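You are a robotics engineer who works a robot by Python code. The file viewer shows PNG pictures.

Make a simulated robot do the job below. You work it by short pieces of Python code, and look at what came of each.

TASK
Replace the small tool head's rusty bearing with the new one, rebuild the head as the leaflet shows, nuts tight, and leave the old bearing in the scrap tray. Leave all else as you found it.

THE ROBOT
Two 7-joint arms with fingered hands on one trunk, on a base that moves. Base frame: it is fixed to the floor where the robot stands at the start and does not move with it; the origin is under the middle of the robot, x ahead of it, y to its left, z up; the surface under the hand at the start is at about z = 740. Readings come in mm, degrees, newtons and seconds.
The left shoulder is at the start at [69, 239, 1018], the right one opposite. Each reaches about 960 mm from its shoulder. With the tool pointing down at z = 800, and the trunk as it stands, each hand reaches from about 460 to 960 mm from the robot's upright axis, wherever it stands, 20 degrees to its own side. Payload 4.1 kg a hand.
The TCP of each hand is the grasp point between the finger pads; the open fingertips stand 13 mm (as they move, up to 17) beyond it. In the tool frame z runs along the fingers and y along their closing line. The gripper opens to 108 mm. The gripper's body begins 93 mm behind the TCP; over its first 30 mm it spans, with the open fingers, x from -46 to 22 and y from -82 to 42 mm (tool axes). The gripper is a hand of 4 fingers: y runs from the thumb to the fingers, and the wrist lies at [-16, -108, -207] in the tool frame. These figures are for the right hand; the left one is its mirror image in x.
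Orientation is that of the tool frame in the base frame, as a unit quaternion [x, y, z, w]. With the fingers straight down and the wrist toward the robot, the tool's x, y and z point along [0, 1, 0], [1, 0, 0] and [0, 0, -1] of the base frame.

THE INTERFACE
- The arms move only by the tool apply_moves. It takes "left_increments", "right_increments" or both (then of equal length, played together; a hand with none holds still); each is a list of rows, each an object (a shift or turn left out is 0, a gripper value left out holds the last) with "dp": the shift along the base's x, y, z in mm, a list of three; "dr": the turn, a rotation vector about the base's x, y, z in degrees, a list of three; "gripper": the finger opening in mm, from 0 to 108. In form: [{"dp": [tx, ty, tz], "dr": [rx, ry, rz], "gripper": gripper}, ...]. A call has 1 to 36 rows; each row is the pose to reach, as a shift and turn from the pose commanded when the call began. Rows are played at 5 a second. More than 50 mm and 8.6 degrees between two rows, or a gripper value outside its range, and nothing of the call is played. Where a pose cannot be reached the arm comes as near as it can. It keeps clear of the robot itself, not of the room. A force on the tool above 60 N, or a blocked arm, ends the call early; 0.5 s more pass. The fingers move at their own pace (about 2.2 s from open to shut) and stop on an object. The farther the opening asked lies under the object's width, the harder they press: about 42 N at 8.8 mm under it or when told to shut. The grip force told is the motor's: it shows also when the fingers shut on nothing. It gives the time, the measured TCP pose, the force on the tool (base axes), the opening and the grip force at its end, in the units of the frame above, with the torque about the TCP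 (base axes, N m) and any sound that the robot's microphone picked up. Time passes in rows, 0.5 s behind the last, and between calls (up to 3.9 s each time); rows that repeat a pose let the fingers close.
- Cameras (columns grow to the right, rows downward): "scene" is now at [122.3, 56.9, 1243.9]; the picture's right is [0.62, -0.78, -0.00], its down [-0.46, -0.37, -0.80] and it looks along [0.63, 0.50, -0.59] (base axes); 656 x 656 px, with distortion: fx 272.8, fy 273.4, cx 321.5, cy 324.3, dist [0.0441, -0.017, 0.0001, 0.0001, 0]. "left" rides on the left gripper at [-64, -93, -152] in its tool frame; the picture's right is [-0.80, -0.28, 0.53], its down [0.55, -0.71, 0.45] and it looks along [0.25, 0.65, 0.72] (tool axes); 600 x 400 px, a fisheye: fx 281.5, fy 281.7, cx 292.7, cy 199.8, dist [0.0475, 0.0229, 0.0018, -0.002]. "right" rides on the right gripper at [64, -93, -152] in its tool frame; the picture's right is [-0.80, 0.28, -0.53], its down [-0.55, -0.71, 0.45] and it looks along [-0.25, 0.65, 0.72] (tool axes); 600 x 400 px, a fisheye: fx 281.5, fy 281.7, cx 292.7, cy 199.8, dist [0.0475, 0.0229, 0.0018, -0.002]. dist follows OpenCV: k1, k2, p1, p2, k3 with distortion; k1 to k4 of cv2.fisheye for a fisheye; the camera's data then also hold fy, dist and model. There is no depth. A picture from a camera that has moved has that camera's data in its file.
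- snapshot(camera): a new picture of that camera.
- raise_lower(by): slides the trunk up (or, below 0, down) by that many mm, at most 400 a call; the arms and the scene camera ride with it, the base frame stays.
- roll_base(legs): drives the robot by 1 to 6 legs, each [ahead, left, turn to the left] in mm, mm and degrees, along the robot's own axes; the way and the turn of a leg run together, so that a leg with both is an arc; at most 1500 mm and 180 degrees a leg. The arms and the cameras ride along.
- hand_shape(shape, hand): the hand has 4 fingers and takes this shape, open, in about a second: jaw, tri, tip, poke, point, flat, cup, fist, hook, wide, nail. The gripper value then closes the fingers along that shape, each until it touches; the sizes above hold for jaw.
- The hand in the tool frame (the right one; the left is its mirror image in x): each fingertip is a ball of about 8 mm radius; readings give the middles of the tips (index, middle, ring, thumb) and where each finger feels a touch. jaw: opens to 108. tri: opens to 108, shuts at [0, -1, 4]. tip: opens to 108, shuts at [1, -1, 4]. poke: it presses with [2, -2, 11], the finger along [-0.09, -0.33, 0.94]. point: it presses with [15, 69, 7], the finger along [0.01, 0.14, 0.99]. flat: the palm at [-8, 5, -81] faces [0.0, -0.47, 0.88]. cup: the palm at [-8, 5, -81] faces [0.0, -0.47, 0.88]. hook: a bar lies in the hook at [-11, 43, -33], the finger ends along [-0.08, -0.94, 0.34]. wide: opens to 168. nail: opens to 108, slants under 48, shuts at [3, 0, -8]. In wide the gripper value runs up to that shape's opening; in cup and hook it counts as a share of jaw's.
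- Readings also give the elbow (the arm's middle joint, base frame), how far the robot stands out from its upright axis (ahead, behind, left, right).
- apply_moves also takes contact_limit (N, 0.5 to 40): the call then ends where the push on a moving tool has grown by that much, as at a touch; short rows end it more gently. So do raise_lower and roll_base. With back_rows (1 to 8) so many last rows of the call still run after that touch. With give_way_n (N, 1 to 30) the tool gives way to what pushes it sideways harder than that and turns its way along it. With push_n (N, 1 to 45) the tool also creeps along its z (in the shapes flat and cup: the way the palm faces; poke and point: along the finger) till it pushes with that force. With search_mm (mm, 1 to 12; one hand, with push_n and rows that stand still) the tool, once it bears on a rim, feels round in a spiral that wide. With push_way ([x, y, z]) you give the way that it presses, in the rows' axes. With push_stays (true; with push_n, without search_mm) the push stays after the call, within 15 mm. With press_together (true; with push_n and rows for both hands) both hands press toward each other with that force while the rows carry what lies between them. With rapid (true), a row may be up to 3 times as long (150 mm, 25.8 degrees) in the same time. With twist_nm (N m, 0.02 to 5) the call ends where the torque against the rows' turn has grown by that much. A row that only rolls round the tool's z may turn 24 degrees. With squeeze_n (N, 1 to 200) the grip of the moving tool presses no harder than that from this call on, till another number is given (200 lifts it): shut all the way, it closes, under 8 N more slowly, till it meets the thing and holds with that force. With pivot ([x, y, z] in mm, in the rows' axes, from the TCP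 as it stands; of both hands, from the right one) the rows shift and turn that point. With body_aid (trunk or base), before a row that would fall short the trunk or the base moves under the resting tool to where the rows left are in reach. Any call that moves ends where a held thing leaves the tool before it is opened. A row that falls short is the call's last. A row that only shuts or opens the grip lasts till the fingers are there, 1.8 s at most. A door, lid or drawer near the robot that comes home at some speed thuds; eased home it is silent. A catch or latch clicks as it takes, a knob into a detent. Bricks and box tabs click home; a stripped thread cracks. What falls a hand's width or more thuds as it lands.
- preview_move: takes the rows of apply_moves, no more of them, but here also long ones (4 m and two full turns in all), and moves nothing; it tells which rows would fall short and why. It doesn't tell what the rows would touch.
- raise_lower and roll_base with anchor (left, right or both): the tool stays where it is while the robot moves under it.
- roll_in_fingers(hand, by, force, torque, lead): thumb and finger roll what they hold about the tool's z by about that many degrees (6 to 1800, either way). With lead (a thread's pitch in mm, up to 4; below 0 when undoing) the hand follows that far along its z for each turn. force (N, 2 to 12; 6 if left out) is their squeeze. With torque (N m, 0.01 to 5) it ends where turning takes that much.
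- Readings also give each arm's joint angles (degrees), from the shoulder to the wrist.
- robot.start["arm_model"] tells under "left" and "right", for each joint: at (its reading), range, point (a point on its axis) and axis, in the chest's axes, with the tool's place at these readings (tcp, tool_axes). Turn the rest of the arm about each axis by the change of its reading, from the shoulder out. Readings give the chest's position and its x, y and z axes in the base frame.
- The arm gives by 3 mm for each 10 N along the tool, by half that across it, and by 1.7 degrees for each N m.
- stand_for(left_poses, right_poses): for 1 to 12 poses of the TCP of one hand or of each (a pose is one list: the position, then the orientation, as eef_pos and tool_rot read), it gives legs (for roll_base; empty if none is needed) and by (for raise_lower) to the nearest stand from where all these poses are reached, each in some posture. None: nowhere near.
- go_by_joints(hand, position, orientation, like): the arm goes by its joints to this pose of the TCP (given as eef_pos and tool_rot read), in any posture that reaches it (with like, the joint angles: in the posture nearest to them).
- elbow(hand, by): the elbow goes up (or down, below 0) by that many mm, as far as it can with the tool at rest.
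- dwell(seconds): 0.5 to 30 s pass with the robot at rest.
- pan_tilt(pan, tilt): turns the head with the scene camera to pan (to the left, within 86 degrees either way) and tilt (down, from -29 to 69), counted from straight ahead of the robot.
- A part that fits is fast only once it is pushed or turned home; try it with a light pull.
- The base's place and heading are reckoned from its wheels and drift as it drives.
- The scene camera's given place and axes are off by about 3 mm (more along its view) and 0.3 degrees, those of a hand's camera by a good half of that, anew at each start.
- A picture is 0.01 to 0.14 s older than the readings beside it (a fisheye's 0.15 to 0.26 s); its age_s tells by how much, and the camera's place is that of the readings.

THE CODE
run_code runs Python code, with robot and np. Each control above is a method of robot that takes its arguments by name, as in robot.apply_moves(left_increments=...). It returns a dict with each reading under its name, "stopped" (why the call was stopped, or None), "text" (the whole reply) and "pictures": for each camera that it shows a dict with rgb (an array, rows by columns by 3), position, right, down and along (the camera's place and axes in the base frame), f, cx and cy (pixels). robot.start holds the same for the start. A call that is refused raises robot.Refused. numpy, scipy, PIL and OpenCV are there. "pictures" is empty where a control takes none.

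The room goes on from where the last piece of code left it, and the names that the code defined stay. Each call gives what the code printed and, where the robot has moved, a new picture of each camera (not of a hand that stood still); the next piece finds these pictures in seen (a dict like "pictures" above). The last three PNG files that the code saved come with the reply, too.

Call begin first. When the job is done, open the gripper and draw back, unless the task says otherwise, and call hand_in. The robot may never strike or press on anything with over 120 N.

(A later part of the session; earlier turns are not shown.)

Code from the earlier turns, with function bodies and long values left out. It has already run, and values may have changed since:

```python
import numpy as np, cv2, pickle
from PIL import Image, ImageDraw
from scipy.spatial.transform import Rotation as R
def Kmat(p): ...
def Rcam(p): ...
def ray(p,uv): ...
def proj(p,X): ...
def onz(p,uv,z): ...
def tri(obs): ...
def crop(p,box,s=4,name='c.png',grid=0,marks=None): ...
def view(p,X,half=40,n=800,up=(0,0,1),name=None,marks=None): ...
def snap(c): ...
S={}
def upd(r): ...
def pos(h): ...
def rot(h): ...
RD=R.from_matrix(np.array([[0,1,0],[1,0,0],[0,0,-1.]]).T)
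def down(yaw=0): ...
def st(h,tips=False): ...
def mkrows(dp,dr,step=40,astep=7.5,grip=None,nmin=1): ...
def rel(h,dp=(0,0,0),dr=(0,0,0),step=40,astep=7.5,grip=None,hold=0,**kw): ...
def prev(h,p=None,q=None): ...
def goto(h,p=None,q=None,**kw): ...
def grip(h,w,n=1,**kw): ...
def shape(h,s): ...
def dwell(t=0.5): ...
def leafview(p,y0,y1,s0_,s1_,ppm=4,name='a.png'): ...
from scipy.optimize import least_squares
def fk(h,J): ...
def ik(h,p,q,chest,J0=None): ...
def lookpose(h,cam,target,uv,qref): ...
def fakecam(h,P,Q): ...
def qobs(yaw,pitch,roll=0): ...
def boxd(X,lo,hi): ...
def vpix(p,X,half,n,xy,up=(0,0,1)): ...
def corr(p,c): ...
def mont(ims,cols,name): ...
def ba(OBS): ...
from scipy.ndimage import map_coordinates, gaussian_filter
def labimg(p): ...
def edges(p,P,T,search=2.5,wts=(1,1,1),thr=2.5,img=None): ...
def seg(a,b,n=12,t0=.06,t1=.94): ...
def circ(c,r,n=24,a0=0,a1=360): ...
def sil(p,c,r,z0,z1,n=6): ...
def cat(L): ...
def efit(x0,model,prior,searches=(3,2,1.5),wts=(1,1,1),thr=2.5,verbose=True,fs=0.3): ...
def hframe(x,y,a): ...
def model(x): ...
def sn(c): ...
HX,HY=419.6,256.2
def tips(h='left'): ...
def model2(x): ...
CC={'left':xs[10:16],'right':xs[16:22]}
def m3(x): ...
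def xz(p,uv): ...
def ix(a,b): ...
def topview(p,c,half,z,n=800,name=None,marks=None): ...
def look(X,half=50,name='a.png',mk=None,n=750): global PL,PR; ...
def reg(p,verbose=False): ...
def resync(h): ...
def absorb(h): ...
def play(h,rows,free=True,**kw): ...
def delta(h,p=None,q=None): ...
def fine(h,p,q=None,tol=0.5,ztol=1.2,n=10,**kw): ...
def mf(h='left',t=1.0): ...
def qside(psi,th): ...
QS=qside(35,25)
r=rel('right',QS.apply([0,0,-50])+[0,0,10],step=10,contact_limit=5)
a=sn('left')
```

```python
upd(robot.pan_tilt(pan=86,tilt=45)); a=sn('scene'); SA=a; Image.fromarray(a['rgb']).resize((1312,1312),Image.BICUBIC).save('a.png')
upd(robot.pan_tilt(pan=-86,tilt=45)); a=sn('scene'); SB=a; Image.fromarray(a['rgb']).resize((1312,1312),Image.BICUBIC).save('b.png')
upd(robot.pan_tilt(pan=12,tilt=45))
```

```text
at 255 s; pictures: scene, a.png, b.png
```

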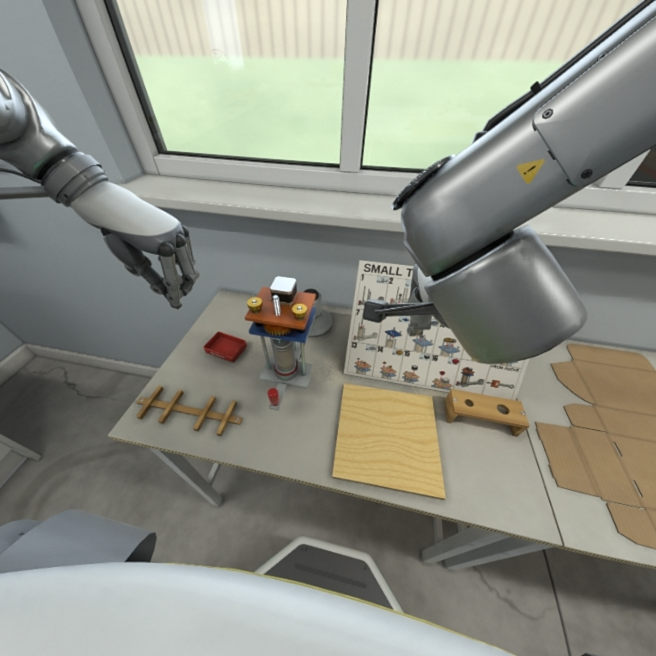

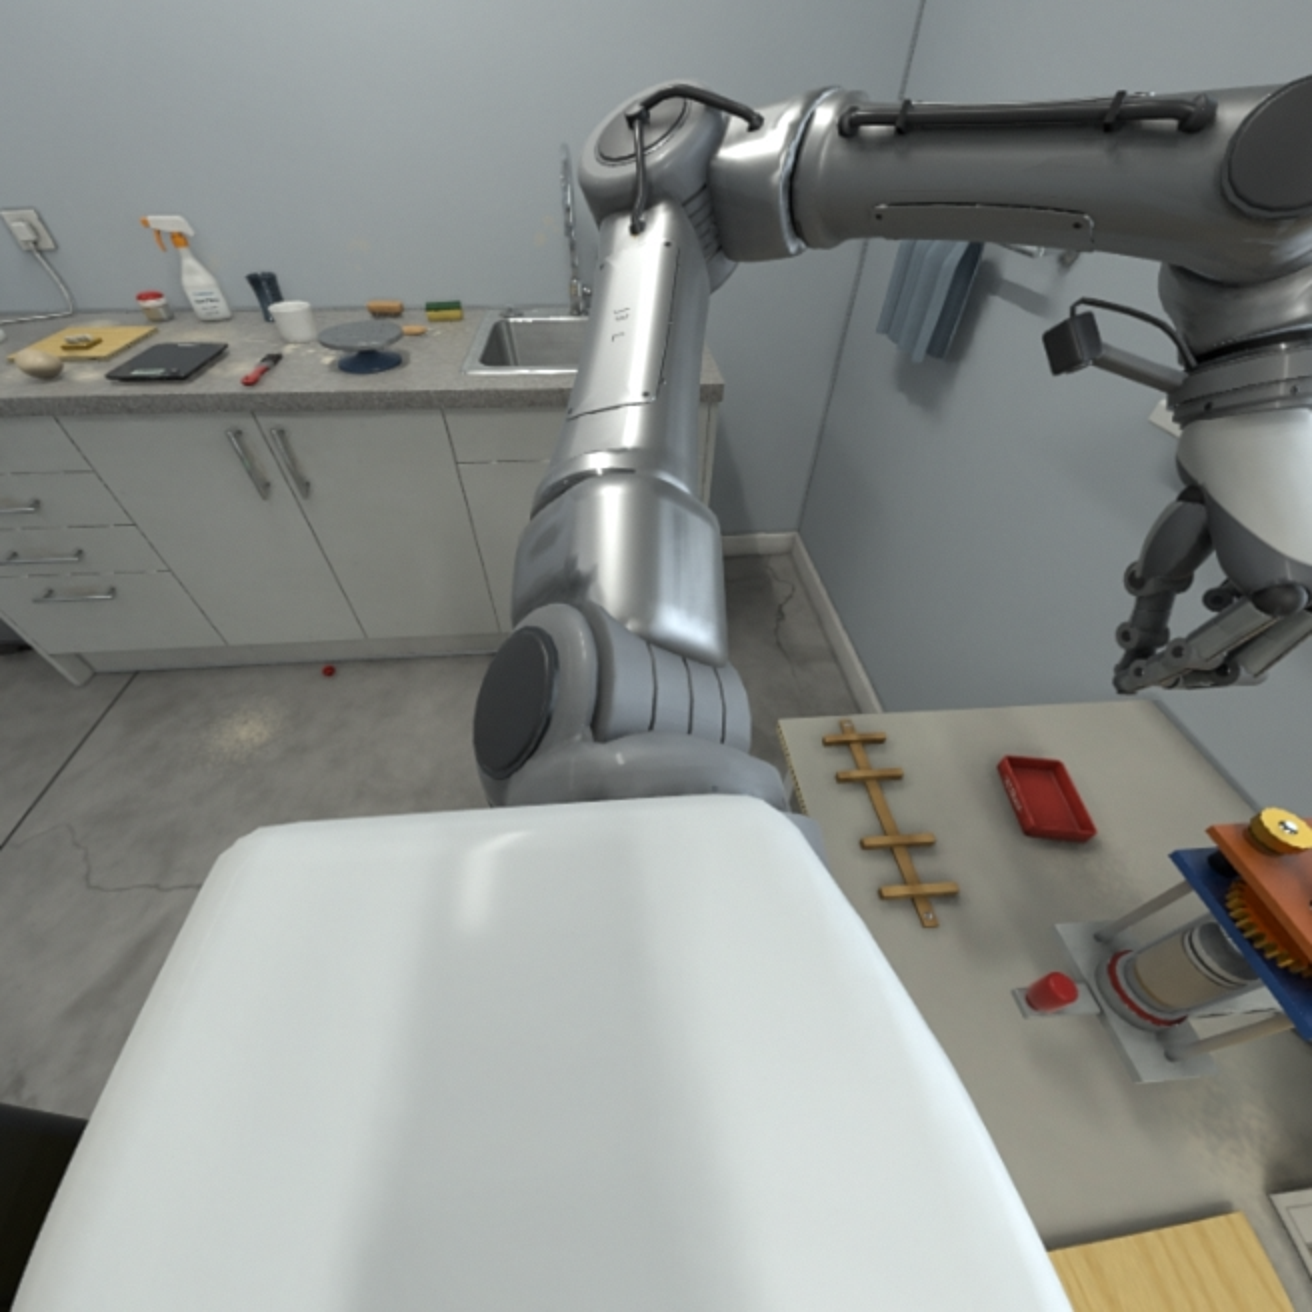

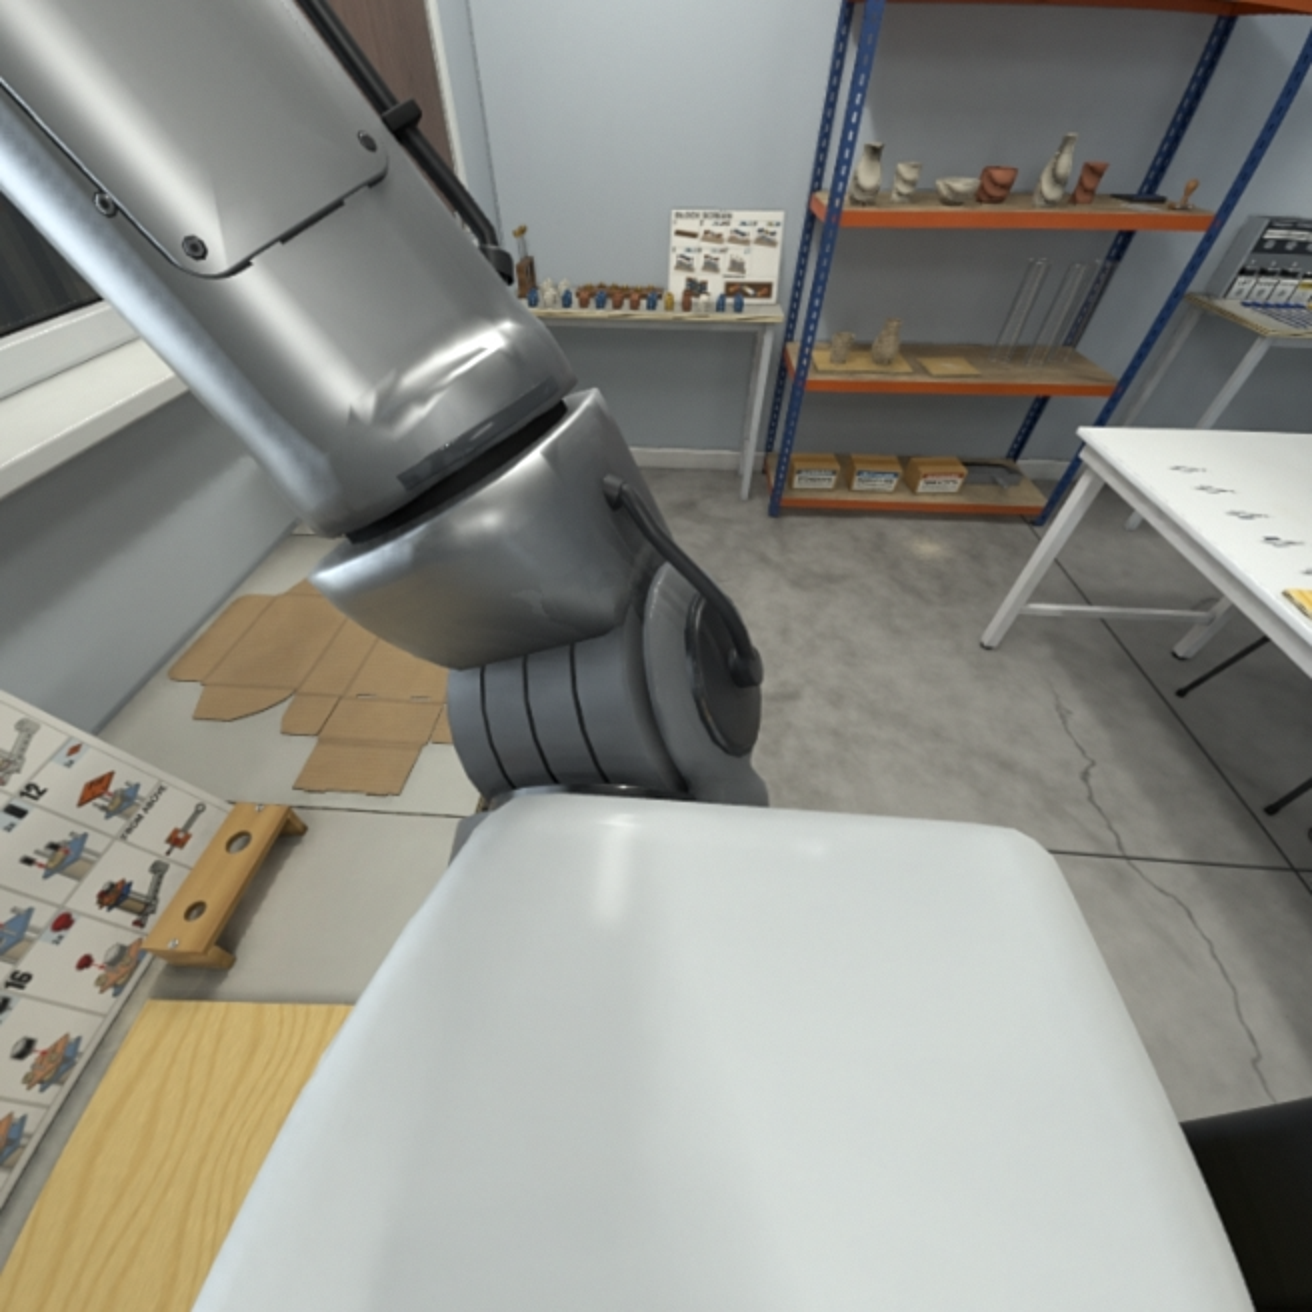

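```python
print('knob',onz(SA,(164,335.5),15))
for uv in [(45,337),(100,334),(164,331),(240,327),(42,343)]: print('plinth',onz(SA,uv,0))
crop(SA,(20,290,260,370),5,'a.png',grid=20)
print(S['robot x, y, heading'],S['stands out'],S['trunk travel left (down, up)'])
```

```text
knob [-966.3 1467.5   15. ]
plinth [-1740.3  1525.8     0. ]
plinth [-1399.7  1527.3     0. ]
plinth [-990.7 1524.5    0. ]
plinth [-485.3 1525.3    0. ]
plinth [-1726.6  1472.7     0. ]
[-67.3, 75.6, 0.0] [508.0, 289.0, 670.0, 339.0] [-654.0, 286.0]
at 255 s; pictures: a.png
```

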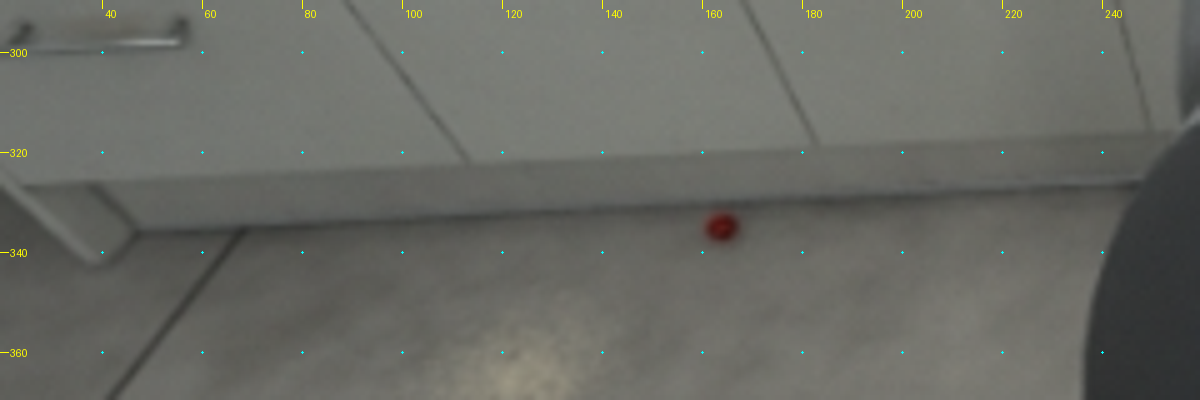

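```python
goto('left',(330,400,1140),down(-50))
def base(legs,**kw):
    r=upd(robot.roll_base(legs=legs,**kw)); resync('left'); resync('right'); print('base',S['robot x, y, heading'],S['stands out'],r['stopped']); return r
def trunk(by,**kw):
    r=upd(robot.raise_lower(by=by,**kw)); resync('left'); resync('right'); print('chest',S['chest position'],r['stopped']); return r
base([[-300,0,0]])
base([[0,0,90]])
upd(robot.pan_tilt(pan=70,tilt=35)); a=sn('scene'); Image.fromarray(a['rgb']).save('a.png')
upd(robot.pan_tilt(pan=15,tilt=40))
```

```text
base [-363.5, 76.2, 0.5] [509.0, 289.0, 688.0, 339.0] None
base [-361.4, 81.4, 92.8] [508.0, 289.0, 688.0, 339.0] None
at 271 s; pictures: scene, right, left, a.png
```

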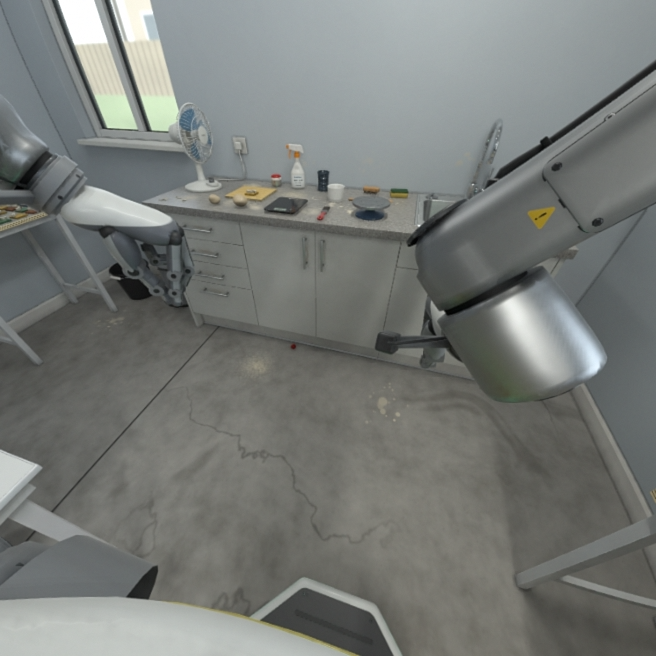

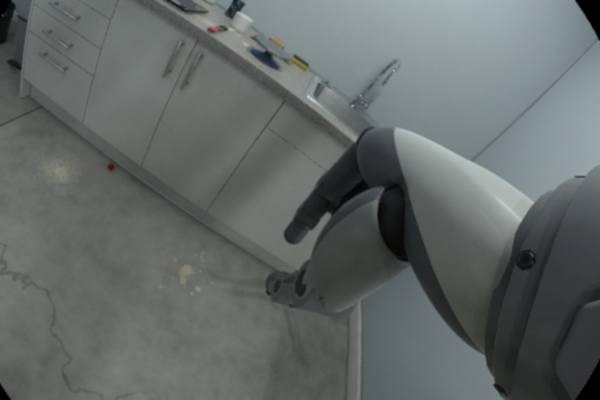

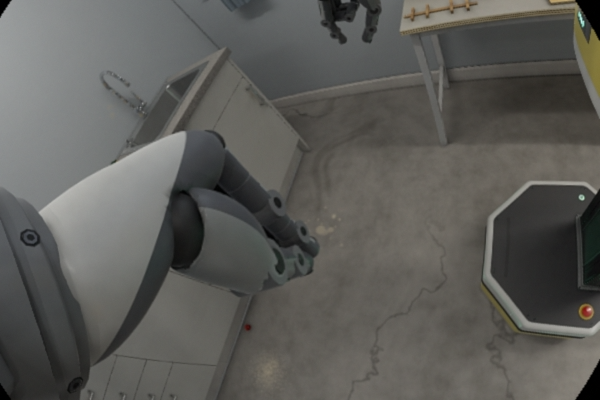

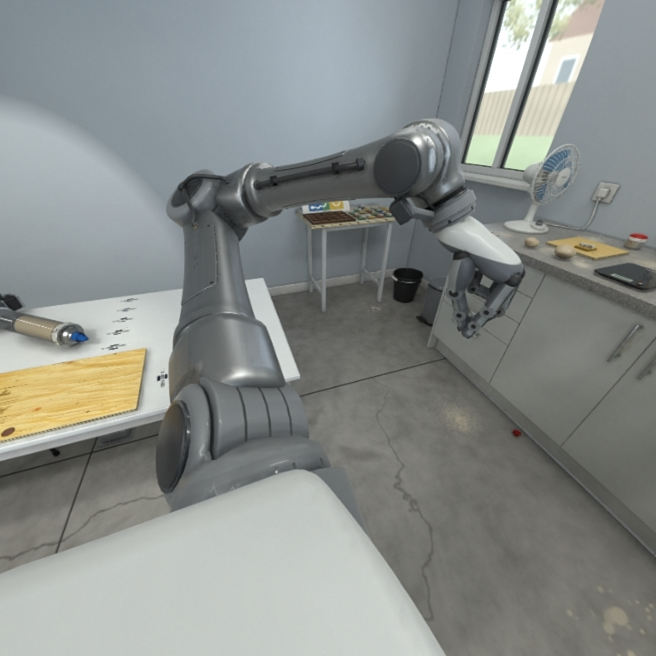

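```python
for uv in [(300,378),(264,278),(0,455)]: print('white table',onz(a,uv,740))
s=seen['scene']; print('knob',onz(s,(293,347),15),onz(seen['right'],(111,167),15),onz(seen['left'],(249,327),15))
print('plinth',onz(s,(330,350.5),0), 'counter edge',onz(s,(330,230),880))
print(S['chest position'],S['left_elbow'],S['right_elbow'])
def qtilt(yaw,pitch): return R.from_euler('z',yaw,degrees=True)*R.from_euler('y',-pitch,degrees=True)*RD
# robot-relative IK for a floor grasp
for h in('left','right'):
  sg=1 if h=='left' else -1
  for D,Y,cz in [(650,200,520),(750,200,520),(750,100,520),(800,200,520)]:
    out=[]
    for nm,Q in [('pitch35',qtilt(0,35)),('side35',R.from_euler('y',-35,degrees=True)*down(-90*sg)),('side35b',R.from_euler('y',-35,degrees=True)*down(90*sg))]:
        J,e,mg=ik(h,(D,sg*Y,20),Q,np.array([0,0,cz]),S[h+'_joint angles']); out.append('%s %.0f/%.0f'%(nm,e,mg))
    print(h,D,Y,cz,out)
```

```text
white table [-1052.1   273.    740. ]
white table [-1808.9   261.1   740. ]
white table [-1028.2  -462.    740. ]
knob [-996.  1445.5   15. ] [-983.3 1441.5   15. ] [-988.5 1437.3   15. ]
plinth [-743.8 1506.1    0. ] counter edge [-738.5 1421.6  880. ]
[-364.5, 80.4, 1146.7] [-969.3, 117.3, 1261.6] [-119.8, 368.1, 1512.9]
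left 650 200 520 ['pitch35 261/0', 'side35 238/0', 'side35b 276/0']
left 750 200 520 ['pitch35 303/0', 'side35 286/0', 'side35b 316/0']
left 750 100 520 ['pitch35 342/0', 'side35 324/0', 'side35b 357/0']
left 800 200 520 ['pitch35 328/0', 'side35 314/0', 'side35b 0/22']
right 650 200 520 ['pitch35 28/0', 'side35 0/5', 'side35b 0/31']
right 750 200 520 ['pitch35 26/0', 'side35 0/12', 'side35b 0/36']
right 750 100 520 ['pitch35 4/0', 'side35 0/15', 'side35b 0/29']
right 800 200 520 ['pitch35 22/0', 'side35 0/16', 'side35b 0/27']
at 271 s; pictures: none, as the robot has not moved
```

```python
def base_to(x,y,hd,**kw):
    X,Y,Hd=S['robot x, y, heading']; t=np.radians(Hd); d=np.array([x-X,y-Y])
    legs=[[float(d@[np.cos(t),np.sin(t)]),float(d@[-np.sin(t),np.cos(t)]),0.0]]
    dh=(hd-Hd+180)%360-180
    if abs(dh)>0.7: legs.append([0,0,float(dh)])
    return base(legs,**kw)
base_to(-400,650,90)
base_to(-900,650,90)
upd(robot.pan_tilt(pan=0,tilt=50))
s=sn('scene'); st('left',1); st('right',1)
```

```text
base [-397.2, 631.7, 89.5] [508.0, 289.0, 687.0, 339.0] None
base [-893.4, 651.4, 89.1] [508.0, 289.0, 688.0, 339.0] None
left t 283.1 pos [-1205.4  1055.4  1139.1] rpy [ 0.1  0.  39.2] F [0.7, -0.2, 0.2] T [0.01, 0.04, -0.01] w 0.0 gf 11.6 stop: None
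   tips [[-9.6, 7.2, 4.9], [9.8, -0.5, 2.0], [27.0, -5.9, -67.8], [-1.1, -0.5, 2.2]] J [-34.4, 103.4, 68.1, 135.7, 123.9, -65.0, 1.5] elb [-1491.3, 729.4, 1260.4]
right t 283.1 pos [-821.9 1119.6 1061.3] rpy [  0.2 -14.9  89.4] F [-0.7, -0.2, -0.6] T [0.02, 0.02, 0.0] w 25.9 gf 0.0 stop: None
   tips [[0.2, 20.4, 4.2], [-9.0, -4.6, -51.8], [-27.0, -7.7, -60.2], [-0.6, -20.6, 2.9]] J [149.7, 40.2, -122.0, 135.6, -113.5, 55.9, -48.5] elb [-627.4, 927.2, 1513.2]
at 284 s; pictures: scene, right, left
```

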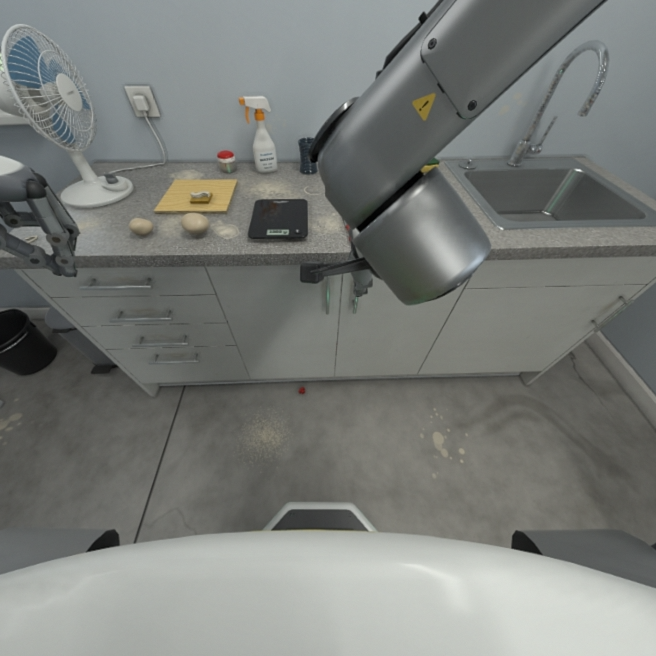

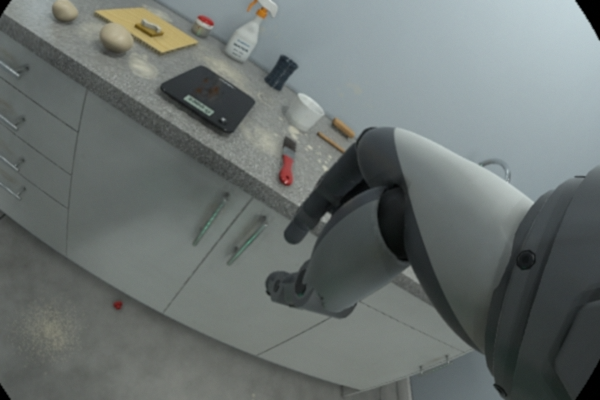

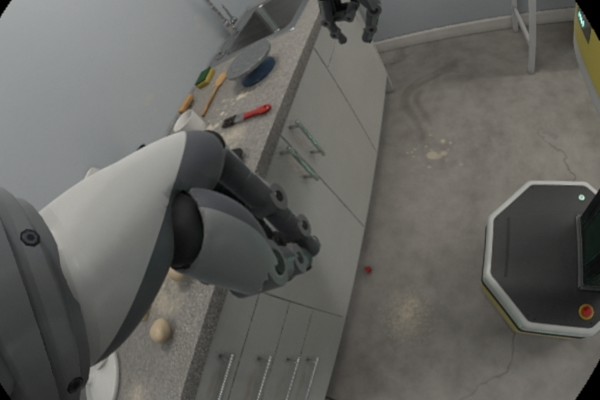

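```python
shape('left','jaw'); grip('left',70)
trunk(-320); trunk(-310)
upd(robot.pan_tilt(pan=5,tilt=35))
s=sn('scene'); st('left',1); st('right',1); print(S['trunk travel left (down, up)'])
def findred(p,X,rad=25):
    uv=proj(p,X); a=p['rgb'].astype(float); m=(a[...,0]>1.6*a[...,1])&(a[...,0]>1.6*a[...,2])&(a[...,0]>45)
    vv,uu=np.nonzero(m); k=np.hypot(uu-uv[0],vv-uv[1])<rad
    return np.array([uu[k].mean(),vv[k].mean()]),k.sum()
uv,n=findred(s,(-988,1441,15)); KN=onz(s,uv,13); print(KN,n)
view(s,KN,100,600,name='a.png')
```

```text
chest [-890.0, 654.3, 827.6] None
chest [-891.3, 653.0, 518.1] None
left t 297.9 pos [-1206.1  1053.    510.9] rpy [ 0.1  0.  39.2] F [0.1, -0.2, 0.0] T [0.0, 0.0, -0.01] w 70.5 gf 0.0 stop: None
   tips [[-9.2, 42.3, 4.8], [10.2, 43.6, 3.7], [26.4, 42.9, -0.2], [5.2, -42.7, 2.6]] J [-34.7, 103.5, 68.1, 135.5, 123.8, -64.8, 1.3] elb [-1494.4, 729.5, 634.3]
right t 297.9 pos [-822.5 1120.   431.9] rpy [  0.2 -14.9  89.4] F [-0.9, 0.3, 0.2] T [0.0, 0.0, -0.05] w 25.9 gf 0.2 stop: None
   tips [[0.2, 20.4, 4.2], [-9.0, -4.6, -51.8], [-27.0, -7.7, -60.2], [-0.6, -20.6, 2.9]] J [149.4, 40.1, -122.0, 135.5, -113.7, 56.0, -48.4] elb [-631.1, 928.4, 882.3]
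[-24.0, 916.0]
[-986.6 1449.4   13. ] 80
at 298 s; pictures: scene, right, left, a.png
```

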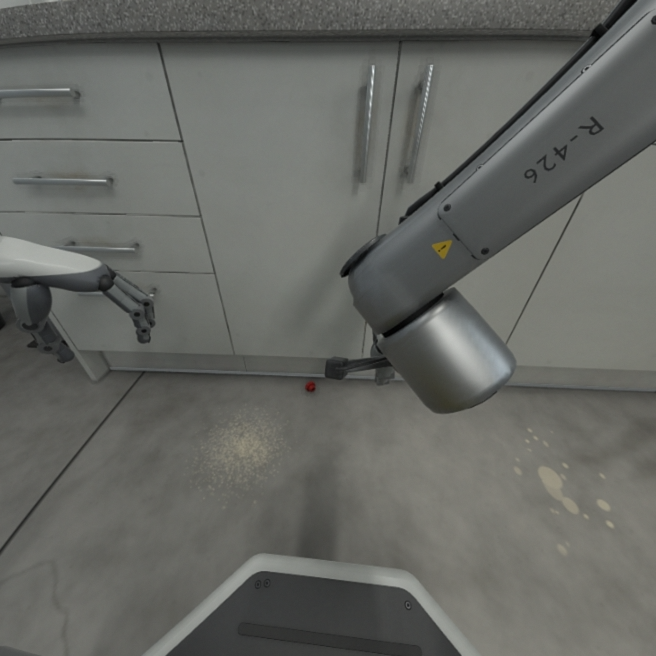

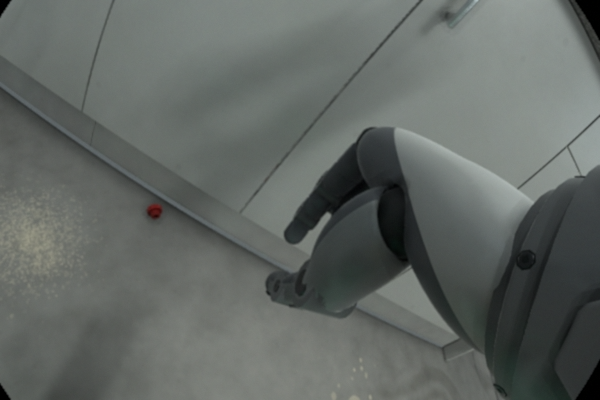

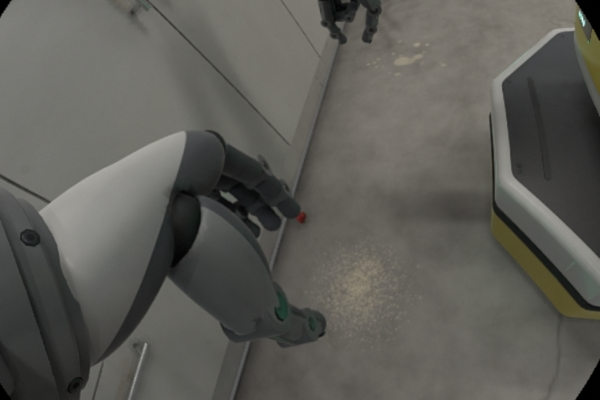

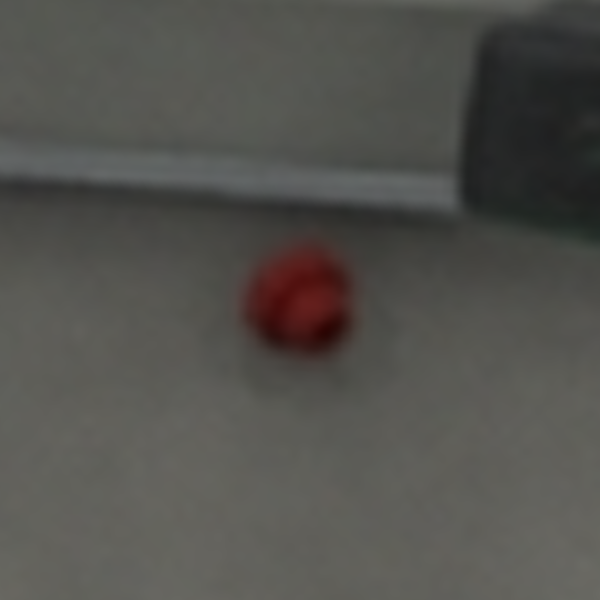

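```python
K0=sn('right'); KS=s; KL=sn('left')
print('door corner A',tri([(KS,(234,355)),(K0,(82,110))]))
print('door corner B',tri([(KS,(364,358)),(K0,(240,213))]))
print('plinth',onz(KS,(310,378),0),onz(K0,(160,202),0))
print('knob',tri([(p,findred(p,KN)[0]) for p in (KS,K0)]))
Q=qtilt(90,15); P=(-900,1300,150)
print(prev('right',P,Q))
```

```text
door corner A (array([-1233.8,  1444.5,   143.8]), [array([-0.1,  0.4]), array([ 0.4, -0.5])])
door corner B (array([-807.3, 1468.1,  135.3]), [array([0. , 1.2]), array([ 0.9, -1.6])])
plinth [-992.4 1499.9    0. ] [-984.7 1481.4    0. ]
knob (array([-979.3, 1417.3,   43.9]), [array([0.9, 1.1]), array([-0.4, -2. ])])
every row is in reach
right fingertips at the last pose, as now bent (base frame): [[-901.0, 1321.0, 150.0], [-892.0, 1283.0, 198.0], [-874.0, 1277.0, 205.0], [-900.0, 1282.0, 141.0]]
at 298 s; pictures: scene
```

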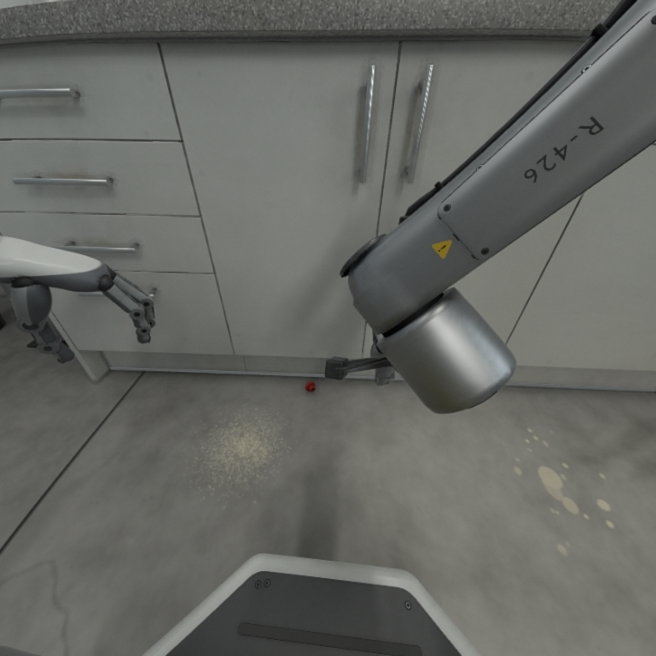

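```python
goto('right',(-900,1200,350),qtilt(90,15),contact_limit=None) if False else None
goto('right',(-900,1200,350),qtilt(90,15)); goto('right',(-900,1300,150),qtilt(90,15),hold=2); dwell(0.5); st('right',1)
K1=sn('right')
goto('right',(-920,1340,70),qtilt(90,20),step=20,hold=2); dwell(0.5); st('right',1)
K2=sn('right')
X,e=tri([(p,findred(p,KN,40)[0]) for p in (K0,K1,K2)]); print(X,e)
mont([view(K1,X,50,600),view(K2,X,50,600)],2,'a.png')
```

```text
right t 302.1 pos [-900.4 1298.6  150.9] rpy [  0.  -15.2  89.9] F [0.2, -0.2, 0.7] T [0.03, -0.01, 0.0] w 26.1 gf 0.2 stop: None
   tips [[0.2, 20.4, 4.2], [-9.0, -4.6, -51.8], [-27.0, -7.7, -60.2], [-0.6, -20.6, 2.9]] J [107.4, 13.0, -126.6, 92.7, -138.7, 55.9, -44.5] elb [-733.1, 1109.2, 619.5]
   > left_mean force: [-0.15, -0.2, -0.14]
   > right_mean force: [-0.14, -0.02, -0.09]
right t 304.1 pos [-920.1 1340.4   67.6] rpy [ -0.1 -19.9  89.9] F [0.3, 1.0, 0.3] T [0.03, -0.03, 0.0] w 26.1 gf 0.1 stop: None
   tips [[0.2, 20.4, 4.2], [-9.0, -4.6, -51.8], [-27.0, -7.7, -60.2], [-0.6, -20.6, 2.9]] J [91.9, 8.5, -122.3, 75.8, -149.2, 58.5, -50.2] elb [-731.5, 1118.0, 510.9]
   > left_mean force: [0.22, -0.05, -0.18]
   > right_mean force: [0.14, 0.52, -0.24]
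[-977.  1422.9   32.6] [array([0.4, 0. ]), array([-1.5, -0. ]), array([1., 0.])]
at 304 s; pictures: scene, right, a.png
```

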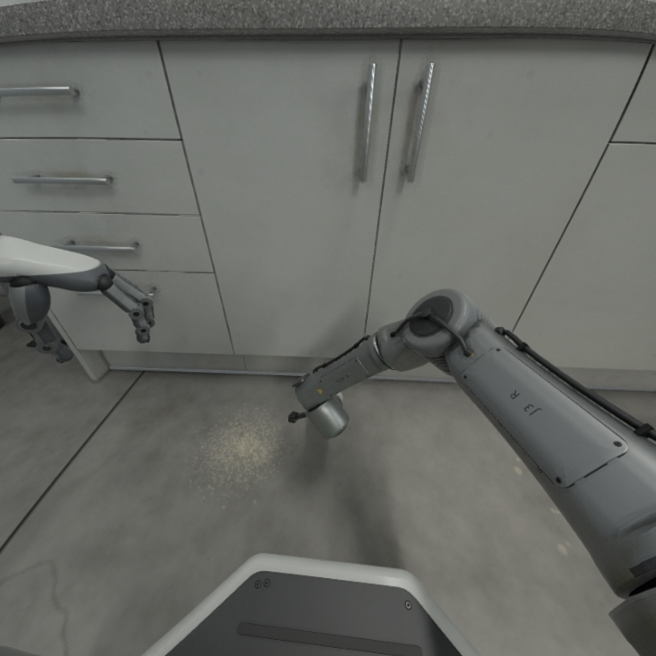

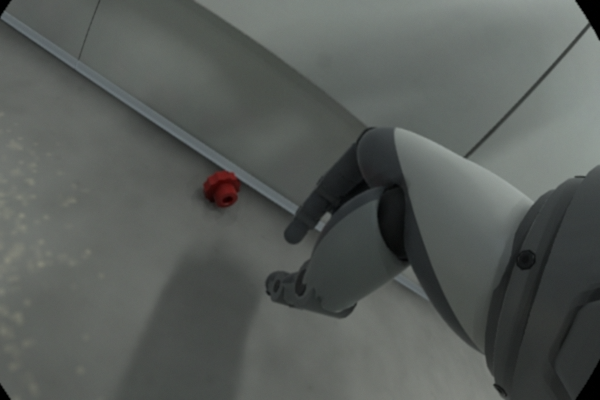

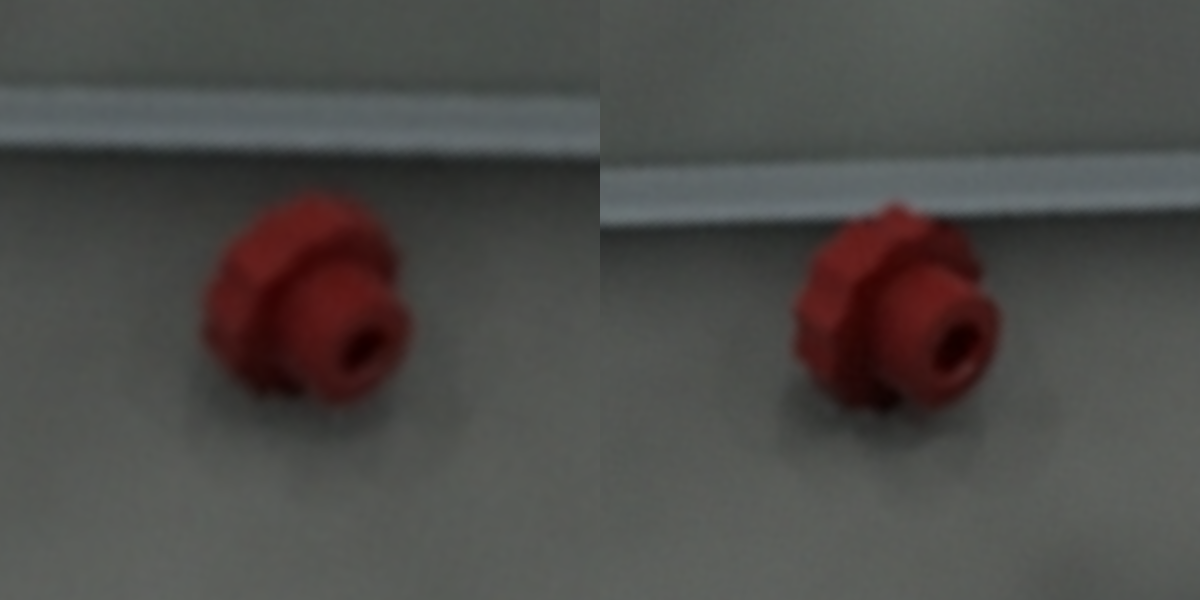

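```python
QK=qside(118,50); PK=X-QK.apply([0,0,120])
goto('right',(-920,1300,130),qtilt(90,20))
print(prev('right',PK,QK)); print(prev('right',X,QK))
```

```text
every row is in reach
right fingertips at the last pose, as now bent (base frame): [[-925.0, 1367.0, 121.0], [-926.0, 1318.0, 158.0], [-920.0, 1299.0, 152.0], [-959.0, 1347.0, 121.0]]
every row is in reach
right fingertips at the last pose, as now bent (base frame): [[-961.0, 1435.0, 29.0], [-962.0, 1386.0, 66.0], [-957.0, 1368.0, 60.0], [-996.0, 1415.0, 29.0]]
at 305 s; pictures: scene, right
```

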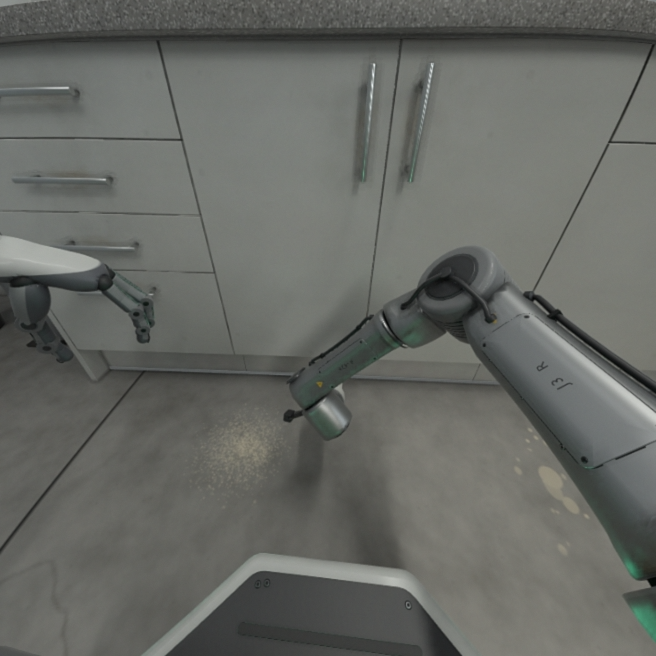

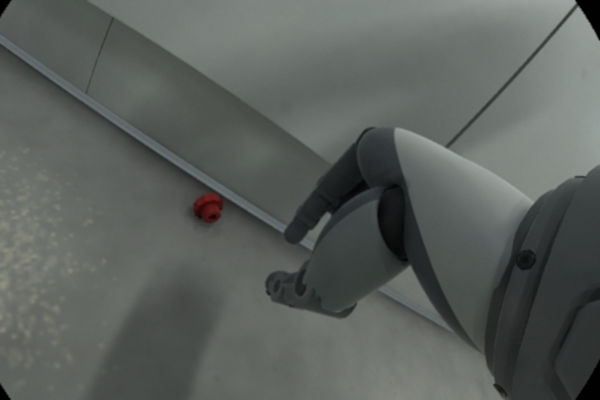

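```python
goto('right',PK,QK,grip=56,hold=2); dwell(0.5); st('right',1); K3=sn('right')
goto('right',X-QK.apply([25,0,65]),QK,step=15,hold=2); dwell(0.5); st('right',1); K4=sn('right')
def redness(p):
    a=p['rgb'].astype(np.float32); return np.clip(((a[...,0]-0.5*(a[...,1]+a[...,2]))/(a.sum(2)/3+10)-0.1)/0.7,0,1)
def knobmask(p,c,n,box,ss=6):
    n=n/np.linalg.norm(n); e1=np.cross(n,[0.3,0.2,1]);e1/=np.linalg.norm(e1);e2=np.cross(n,e1)
    a=np.linspace(0,2*np.pi,40,endpoint=False); ring=np.cos(a)[:,None]*e1+np.sin(a)[:,None]*e2
    m=np.zeros(((box[3]-box[1])*ss,(box[2]-box[0])*ss),np.uint8)
    for r,h0,h1 in[(18.4,-6,6),(11,-19,-6)]:
        uv=(proj(p,np.r_[c+n*h0+r*ring,c+n*h1+r*ring])-box[:2]+0.5)*ss-0.5
        cv2.fillConvexPoly(m,cv2.convexHull((uv*16).astype(np.int32)),255,cv2.LINE_AA,4)
    return gaussian_filter(cv2.resize(m,(box[2]-box[0],box[3]-box[1]),interpolation=cv2.INTER_AREA).astype(np.float32)/255,0.8)
def fitknob(views,c0,az,el):
    data=[]
    for p in views:
        u,v=proj(p,c0).astype(int); b=np.array([u-40,v-40,u+40,v+40]); data.append((p,b,redness(p)[b[1]:b[3],b[0]:b[2]]))
    def nn(x): return np.array([np.cos(np.radians(x[3]))*np.cos(np.radians(x[4])),np.sin(np.radians(x[3]))*np.cos(np.radians(x[4])),np.sin(np.radians(x[4]))])
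    def f(x): return np.concatenate([(knobmask(p,x[:3],nn(x),b)-r).ravel() for p,b,r in data])
    def jac(x): return np.stack([(f(x+d)-f(x-d))/(2*d.sum()) for d in np.diag([.4,.4,.4,2,2])],1)
    s=least_squares(f,np.r_[c0,az,el],jac,max_nfev=30); return s.x,nn(s.x),s.cost
for vs in([K1,K2,K3,K4],[K3,K4],[K2,K4]):
    xk,nk,c=fitknob(vs,X,120,0); print(xk,c)
mont([view(p,xk[:3],60,500,marks=np.r_[[xk[:3],xk[:3]-19*nk],tips('right')[[0,3]]]) for p in (K2,K3,K4)],3,'a.png')
```

```text
right t 308.1 pos [-941.1 1354.9  122. ] rpy [39.8 -0.2 28. ] F [-0.2, -0.4, 0.1] T [-0.01, 0.01, -0.01] w 54.4 gf 0.1 stop: None
   tips [[-0.2, 34.6, 4.3], [-8.8, -4.3, -51.0], [-27.0, -7.7, -60.2], [-2.7, -36.0, 4.0]] J [84.3, 10.9, -100.5, 70.7, -141.4, 78.7, -9.0] elb [-706.2, 1117.7, 471.5]
   > left_mean force: [-0.19, -0.33, 0.28]
   > right_mean force: [0.05, 0.3, 0.35]
right t 309.8 pos [-950.4 1369.7   67.4] rpy [39.8 -0.1 28. ] F [-0.3, -0.5, 0.2] T [0.01, -0.01, -0.03] w 54.4 gf 0.0 stop: None
   tips [[-0.2, 34.6, 4.3], [-8.8, -4.3, -51.0], [-27.0, -7.7, -60.2], [-2.7, -36.0, 4.0]] J [78.9, 5.2, -101.7, 58.5, -144.6, 72.9, -10.8] elb [-731.5, 1102.0, 428.9]
   > left_mean force: [-0.11, -0.01, 0.15]
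   > right_mean force: [0.19, -0.42, 0.28]
[-979.4 1436.3   21.4  135.6    8.7] 71.77104
[-978.5 1441.9   12.   133.4    4.5] 12.129192
[-980.  1435.2   22.4  136.5    8.9] 47.549446
at 310 s; pictures: scene, right, a.png
```

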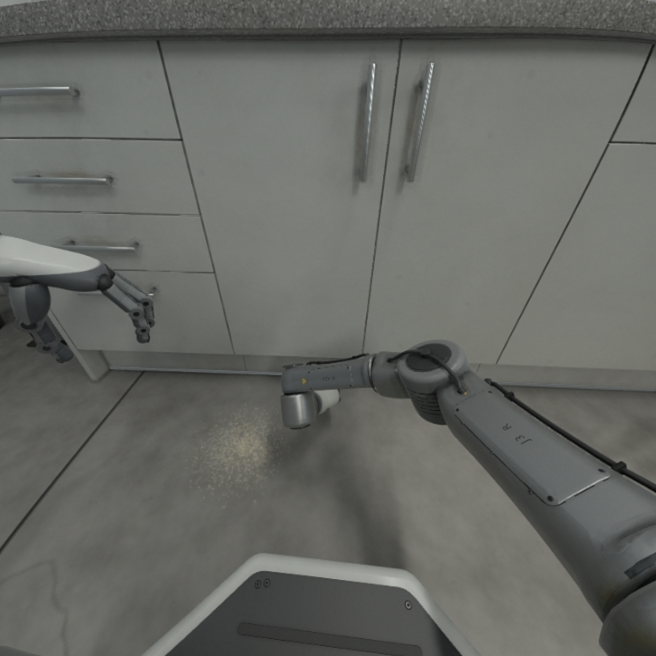

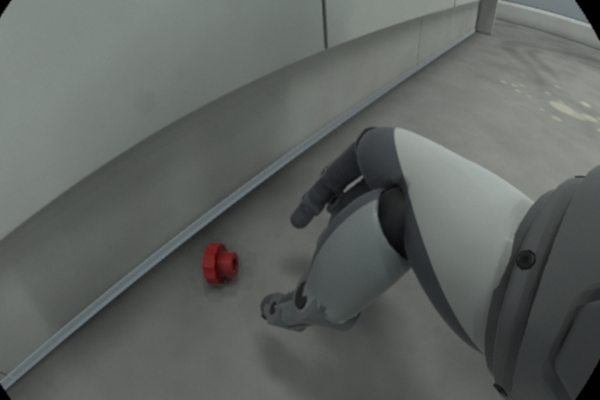

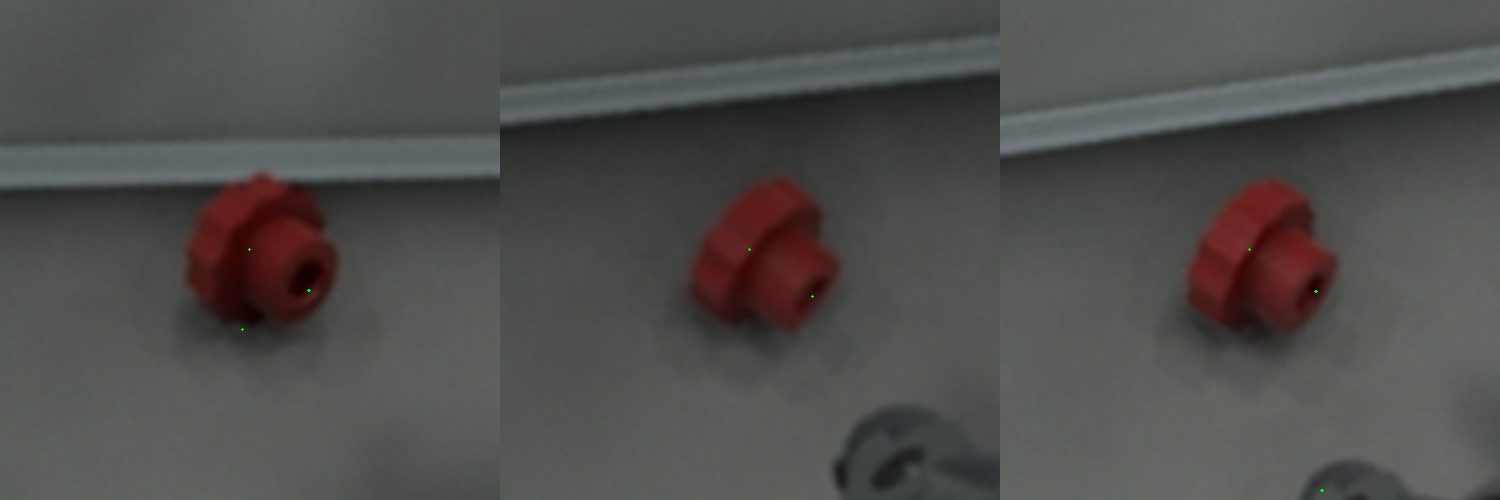

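```python
def uncorr(p,c):
    M=Rcam(p)@R.from_rotvec(np.radians(c[3:])).as_matrix().T; q=dict(p); q['position']=p['position']-M@c[:3]; q['right'],q['down'],q['along']=M.T; return q
KU=[uncorr(p,CC['right']) for p in (K0,K1,K2,K3,K4)]
for vs in(KU[1:],KU[3:],[KU[2],KU[4]]):
    xk,nk,c=fitknob(vs,X,130,0); print(xk,c)
T=tips('right')[[0,3]]
def ballmarks(p,c,r=8):
    a=c-p['position'];a/=np.linalg.norm(a);e1=np.cross(a,[0,0,1]);e1/=np.linalg.norm(e1);e2=np.cross(a,e1);t=np.linspace(0,2*np.pi,24,endpoint=False)
    return np.r_[[c],c+r*(np.cos(t)[:,None]*e1+np.sin(t)[:,None]*e2)]
mont([view(p,t,20,450,marks=ballmarks(p,t)) for p in (KU[4],K4) for t in T],2,'a.png')
```

```text
[-979.6 1439.2   21.   136.1    8.9] 82.47516
[-977.3 1446.7   10.   133.2    4. ] 13.913129
[-980.2 1438.4   21.7  136.6    9. ] 48.355724
at 310 s; pictures: a.png
```

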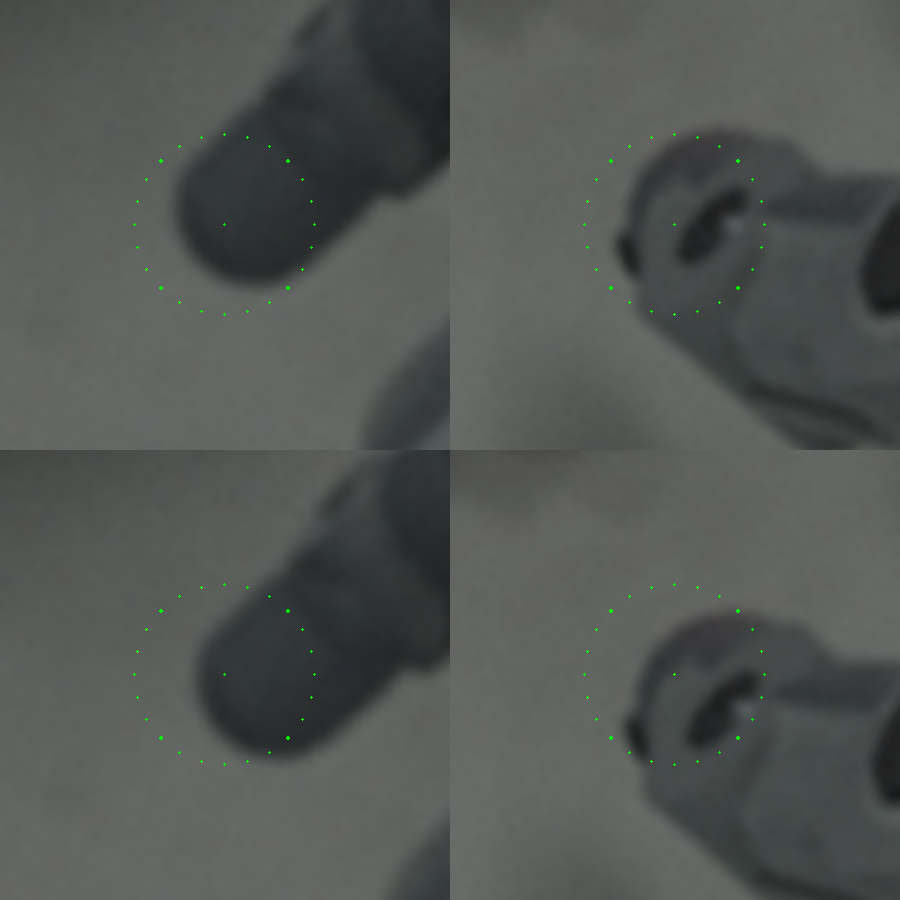

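```python
CCR_head=CC['right'].copy()
p=KU[4]; obs=[vpix(p,T[0],20,450,(252,212)),vpix(p,T[1],20,450,(714-450,214))]
def f(c): 
    q=corr(p,c); return np.r_[np.ravel([(proj(q,t)-o)/0.8 for t,o in zip(T,obs)]),c/[1.2,1.2,1.8,.17,.17,.17]]
cr=least_squares(f,np.zeros(6)).x; print(cr.round(2).tolist()); CC['right']=cr
r=rel('right',(0,0,-45),step=10); 
r=rel('right',(0,0,-20),step=1,contact_limit=3); st('right',1); print(mf('right')); print(tips('right'))
K5=sn('right'); zf=tips('right')[[0,3],2].min()-7.5; print('floor',zf)
rel('right',(0,0,20),hold=2); dwell(0.5); K6=sn('right')
KC=[corr(p,cr) for p in KU]+[K5,K6]
def fitknob(views,c0,az,el,zfix=None):
    data=[]
    for p in views:
        u,v=proj(p,c0).astype(int); b=np.array([u-40,v-40,u+40,v+40]); data.append((p,b,redness(p)[b[1]:b[3],b[0]:b[2]]))
    def nn(x): return np.array([np.cos(np.radians(x[3]))*np.cos(np.radians(x[4])),np.sin(np.radians(x[3]))*np.cos(np.radians(x[4])),np.sin(np.radians(x[4]))])
    def f(x): return np.r_[np.concatenate([(knobmask(p,x[:3],nn(x),b)-r).ravel() for p,b,r in data]),0 if zfix is None else 20*(x[2]-zfix)]
    def jac(x): return np.stack([(f(x+d)-f(x-d))/(2*d.sum()) for d in np.diag([.4,.4,.4,2,2])],1)
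    s=least_squares(f,np.r_[c0,az,el],jac,max_nfev=30); return s.x,nn(s.x),s.cost
for i in range(1,7):
    xk,nk,c=fitknob([KC[i]],np.array([-979,1438,20.]),133,0,zfix=zf+18); print(i,xk,c)
```

```text
[-1.94, 1.17, -1.86, -0.08, -0.11, 0.04]
right t 313.4 pos [-949.3 1370.1   16.1] rpy [39.9 -0.1 27.8] F [-0.5, 0.5, 0.6] T [0.0, 0.04, -0.03] w 56.6 gf 0.0 stop: stopped in row 9 (right hand): the force on the tool changed by as much as was asked; the commanded pose now lies on the row's line, as far along as the tool got
   tips [[-0.2, 34.6, 4.3], [-8.8, -4.3, -51.0], [-27.0, -7.7, -60.2], [-2.7, -36.0, 4.0]] J [73.7, 0.6, -103.0, 48.5, -147.6, 67.9, -11.3] elb [-749.0, 1084.5, 388.2]
   > right_touch: [-, -, -, [-9.7, -37.7, 12.1]]
   > right joints allow a turn about the tool's z of: [220.0, -60.0]
   > stopped in row 9 (right hand): the force on the tool changed by as much as was asked; the commanded pose now lies on the row's line, as far along as the tool got
[0.2 0.5 0.8]
[[-919.2 1387.8   11.8]
 [-933.8 1332.3   48.7]
 [-927.4 1313.2   44.1]
 [-980.  1351.5   10. ]]
floor 2.5309428372691176
1 [-981.8 1435.8   20.5  137.1   11.1] 6.7204612848711145
2 [-983.1 1436.2   20.5  140.1   12.1] 23.208568720446113
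3 [-981.4 1440.5   20.5  135.1    8.1] 6.0591834582186594
4 [-982.7 1439.6   20.5  135.5    7.4] 9.685895482853232
5 [-982.6 1438.6   20.5  136.6    7.8] 18.35812151165022
6 [-983.8 1438.8   20.5  136.5    7.9] 16.94718621132549
at 316 s; pictures: scene, right
```

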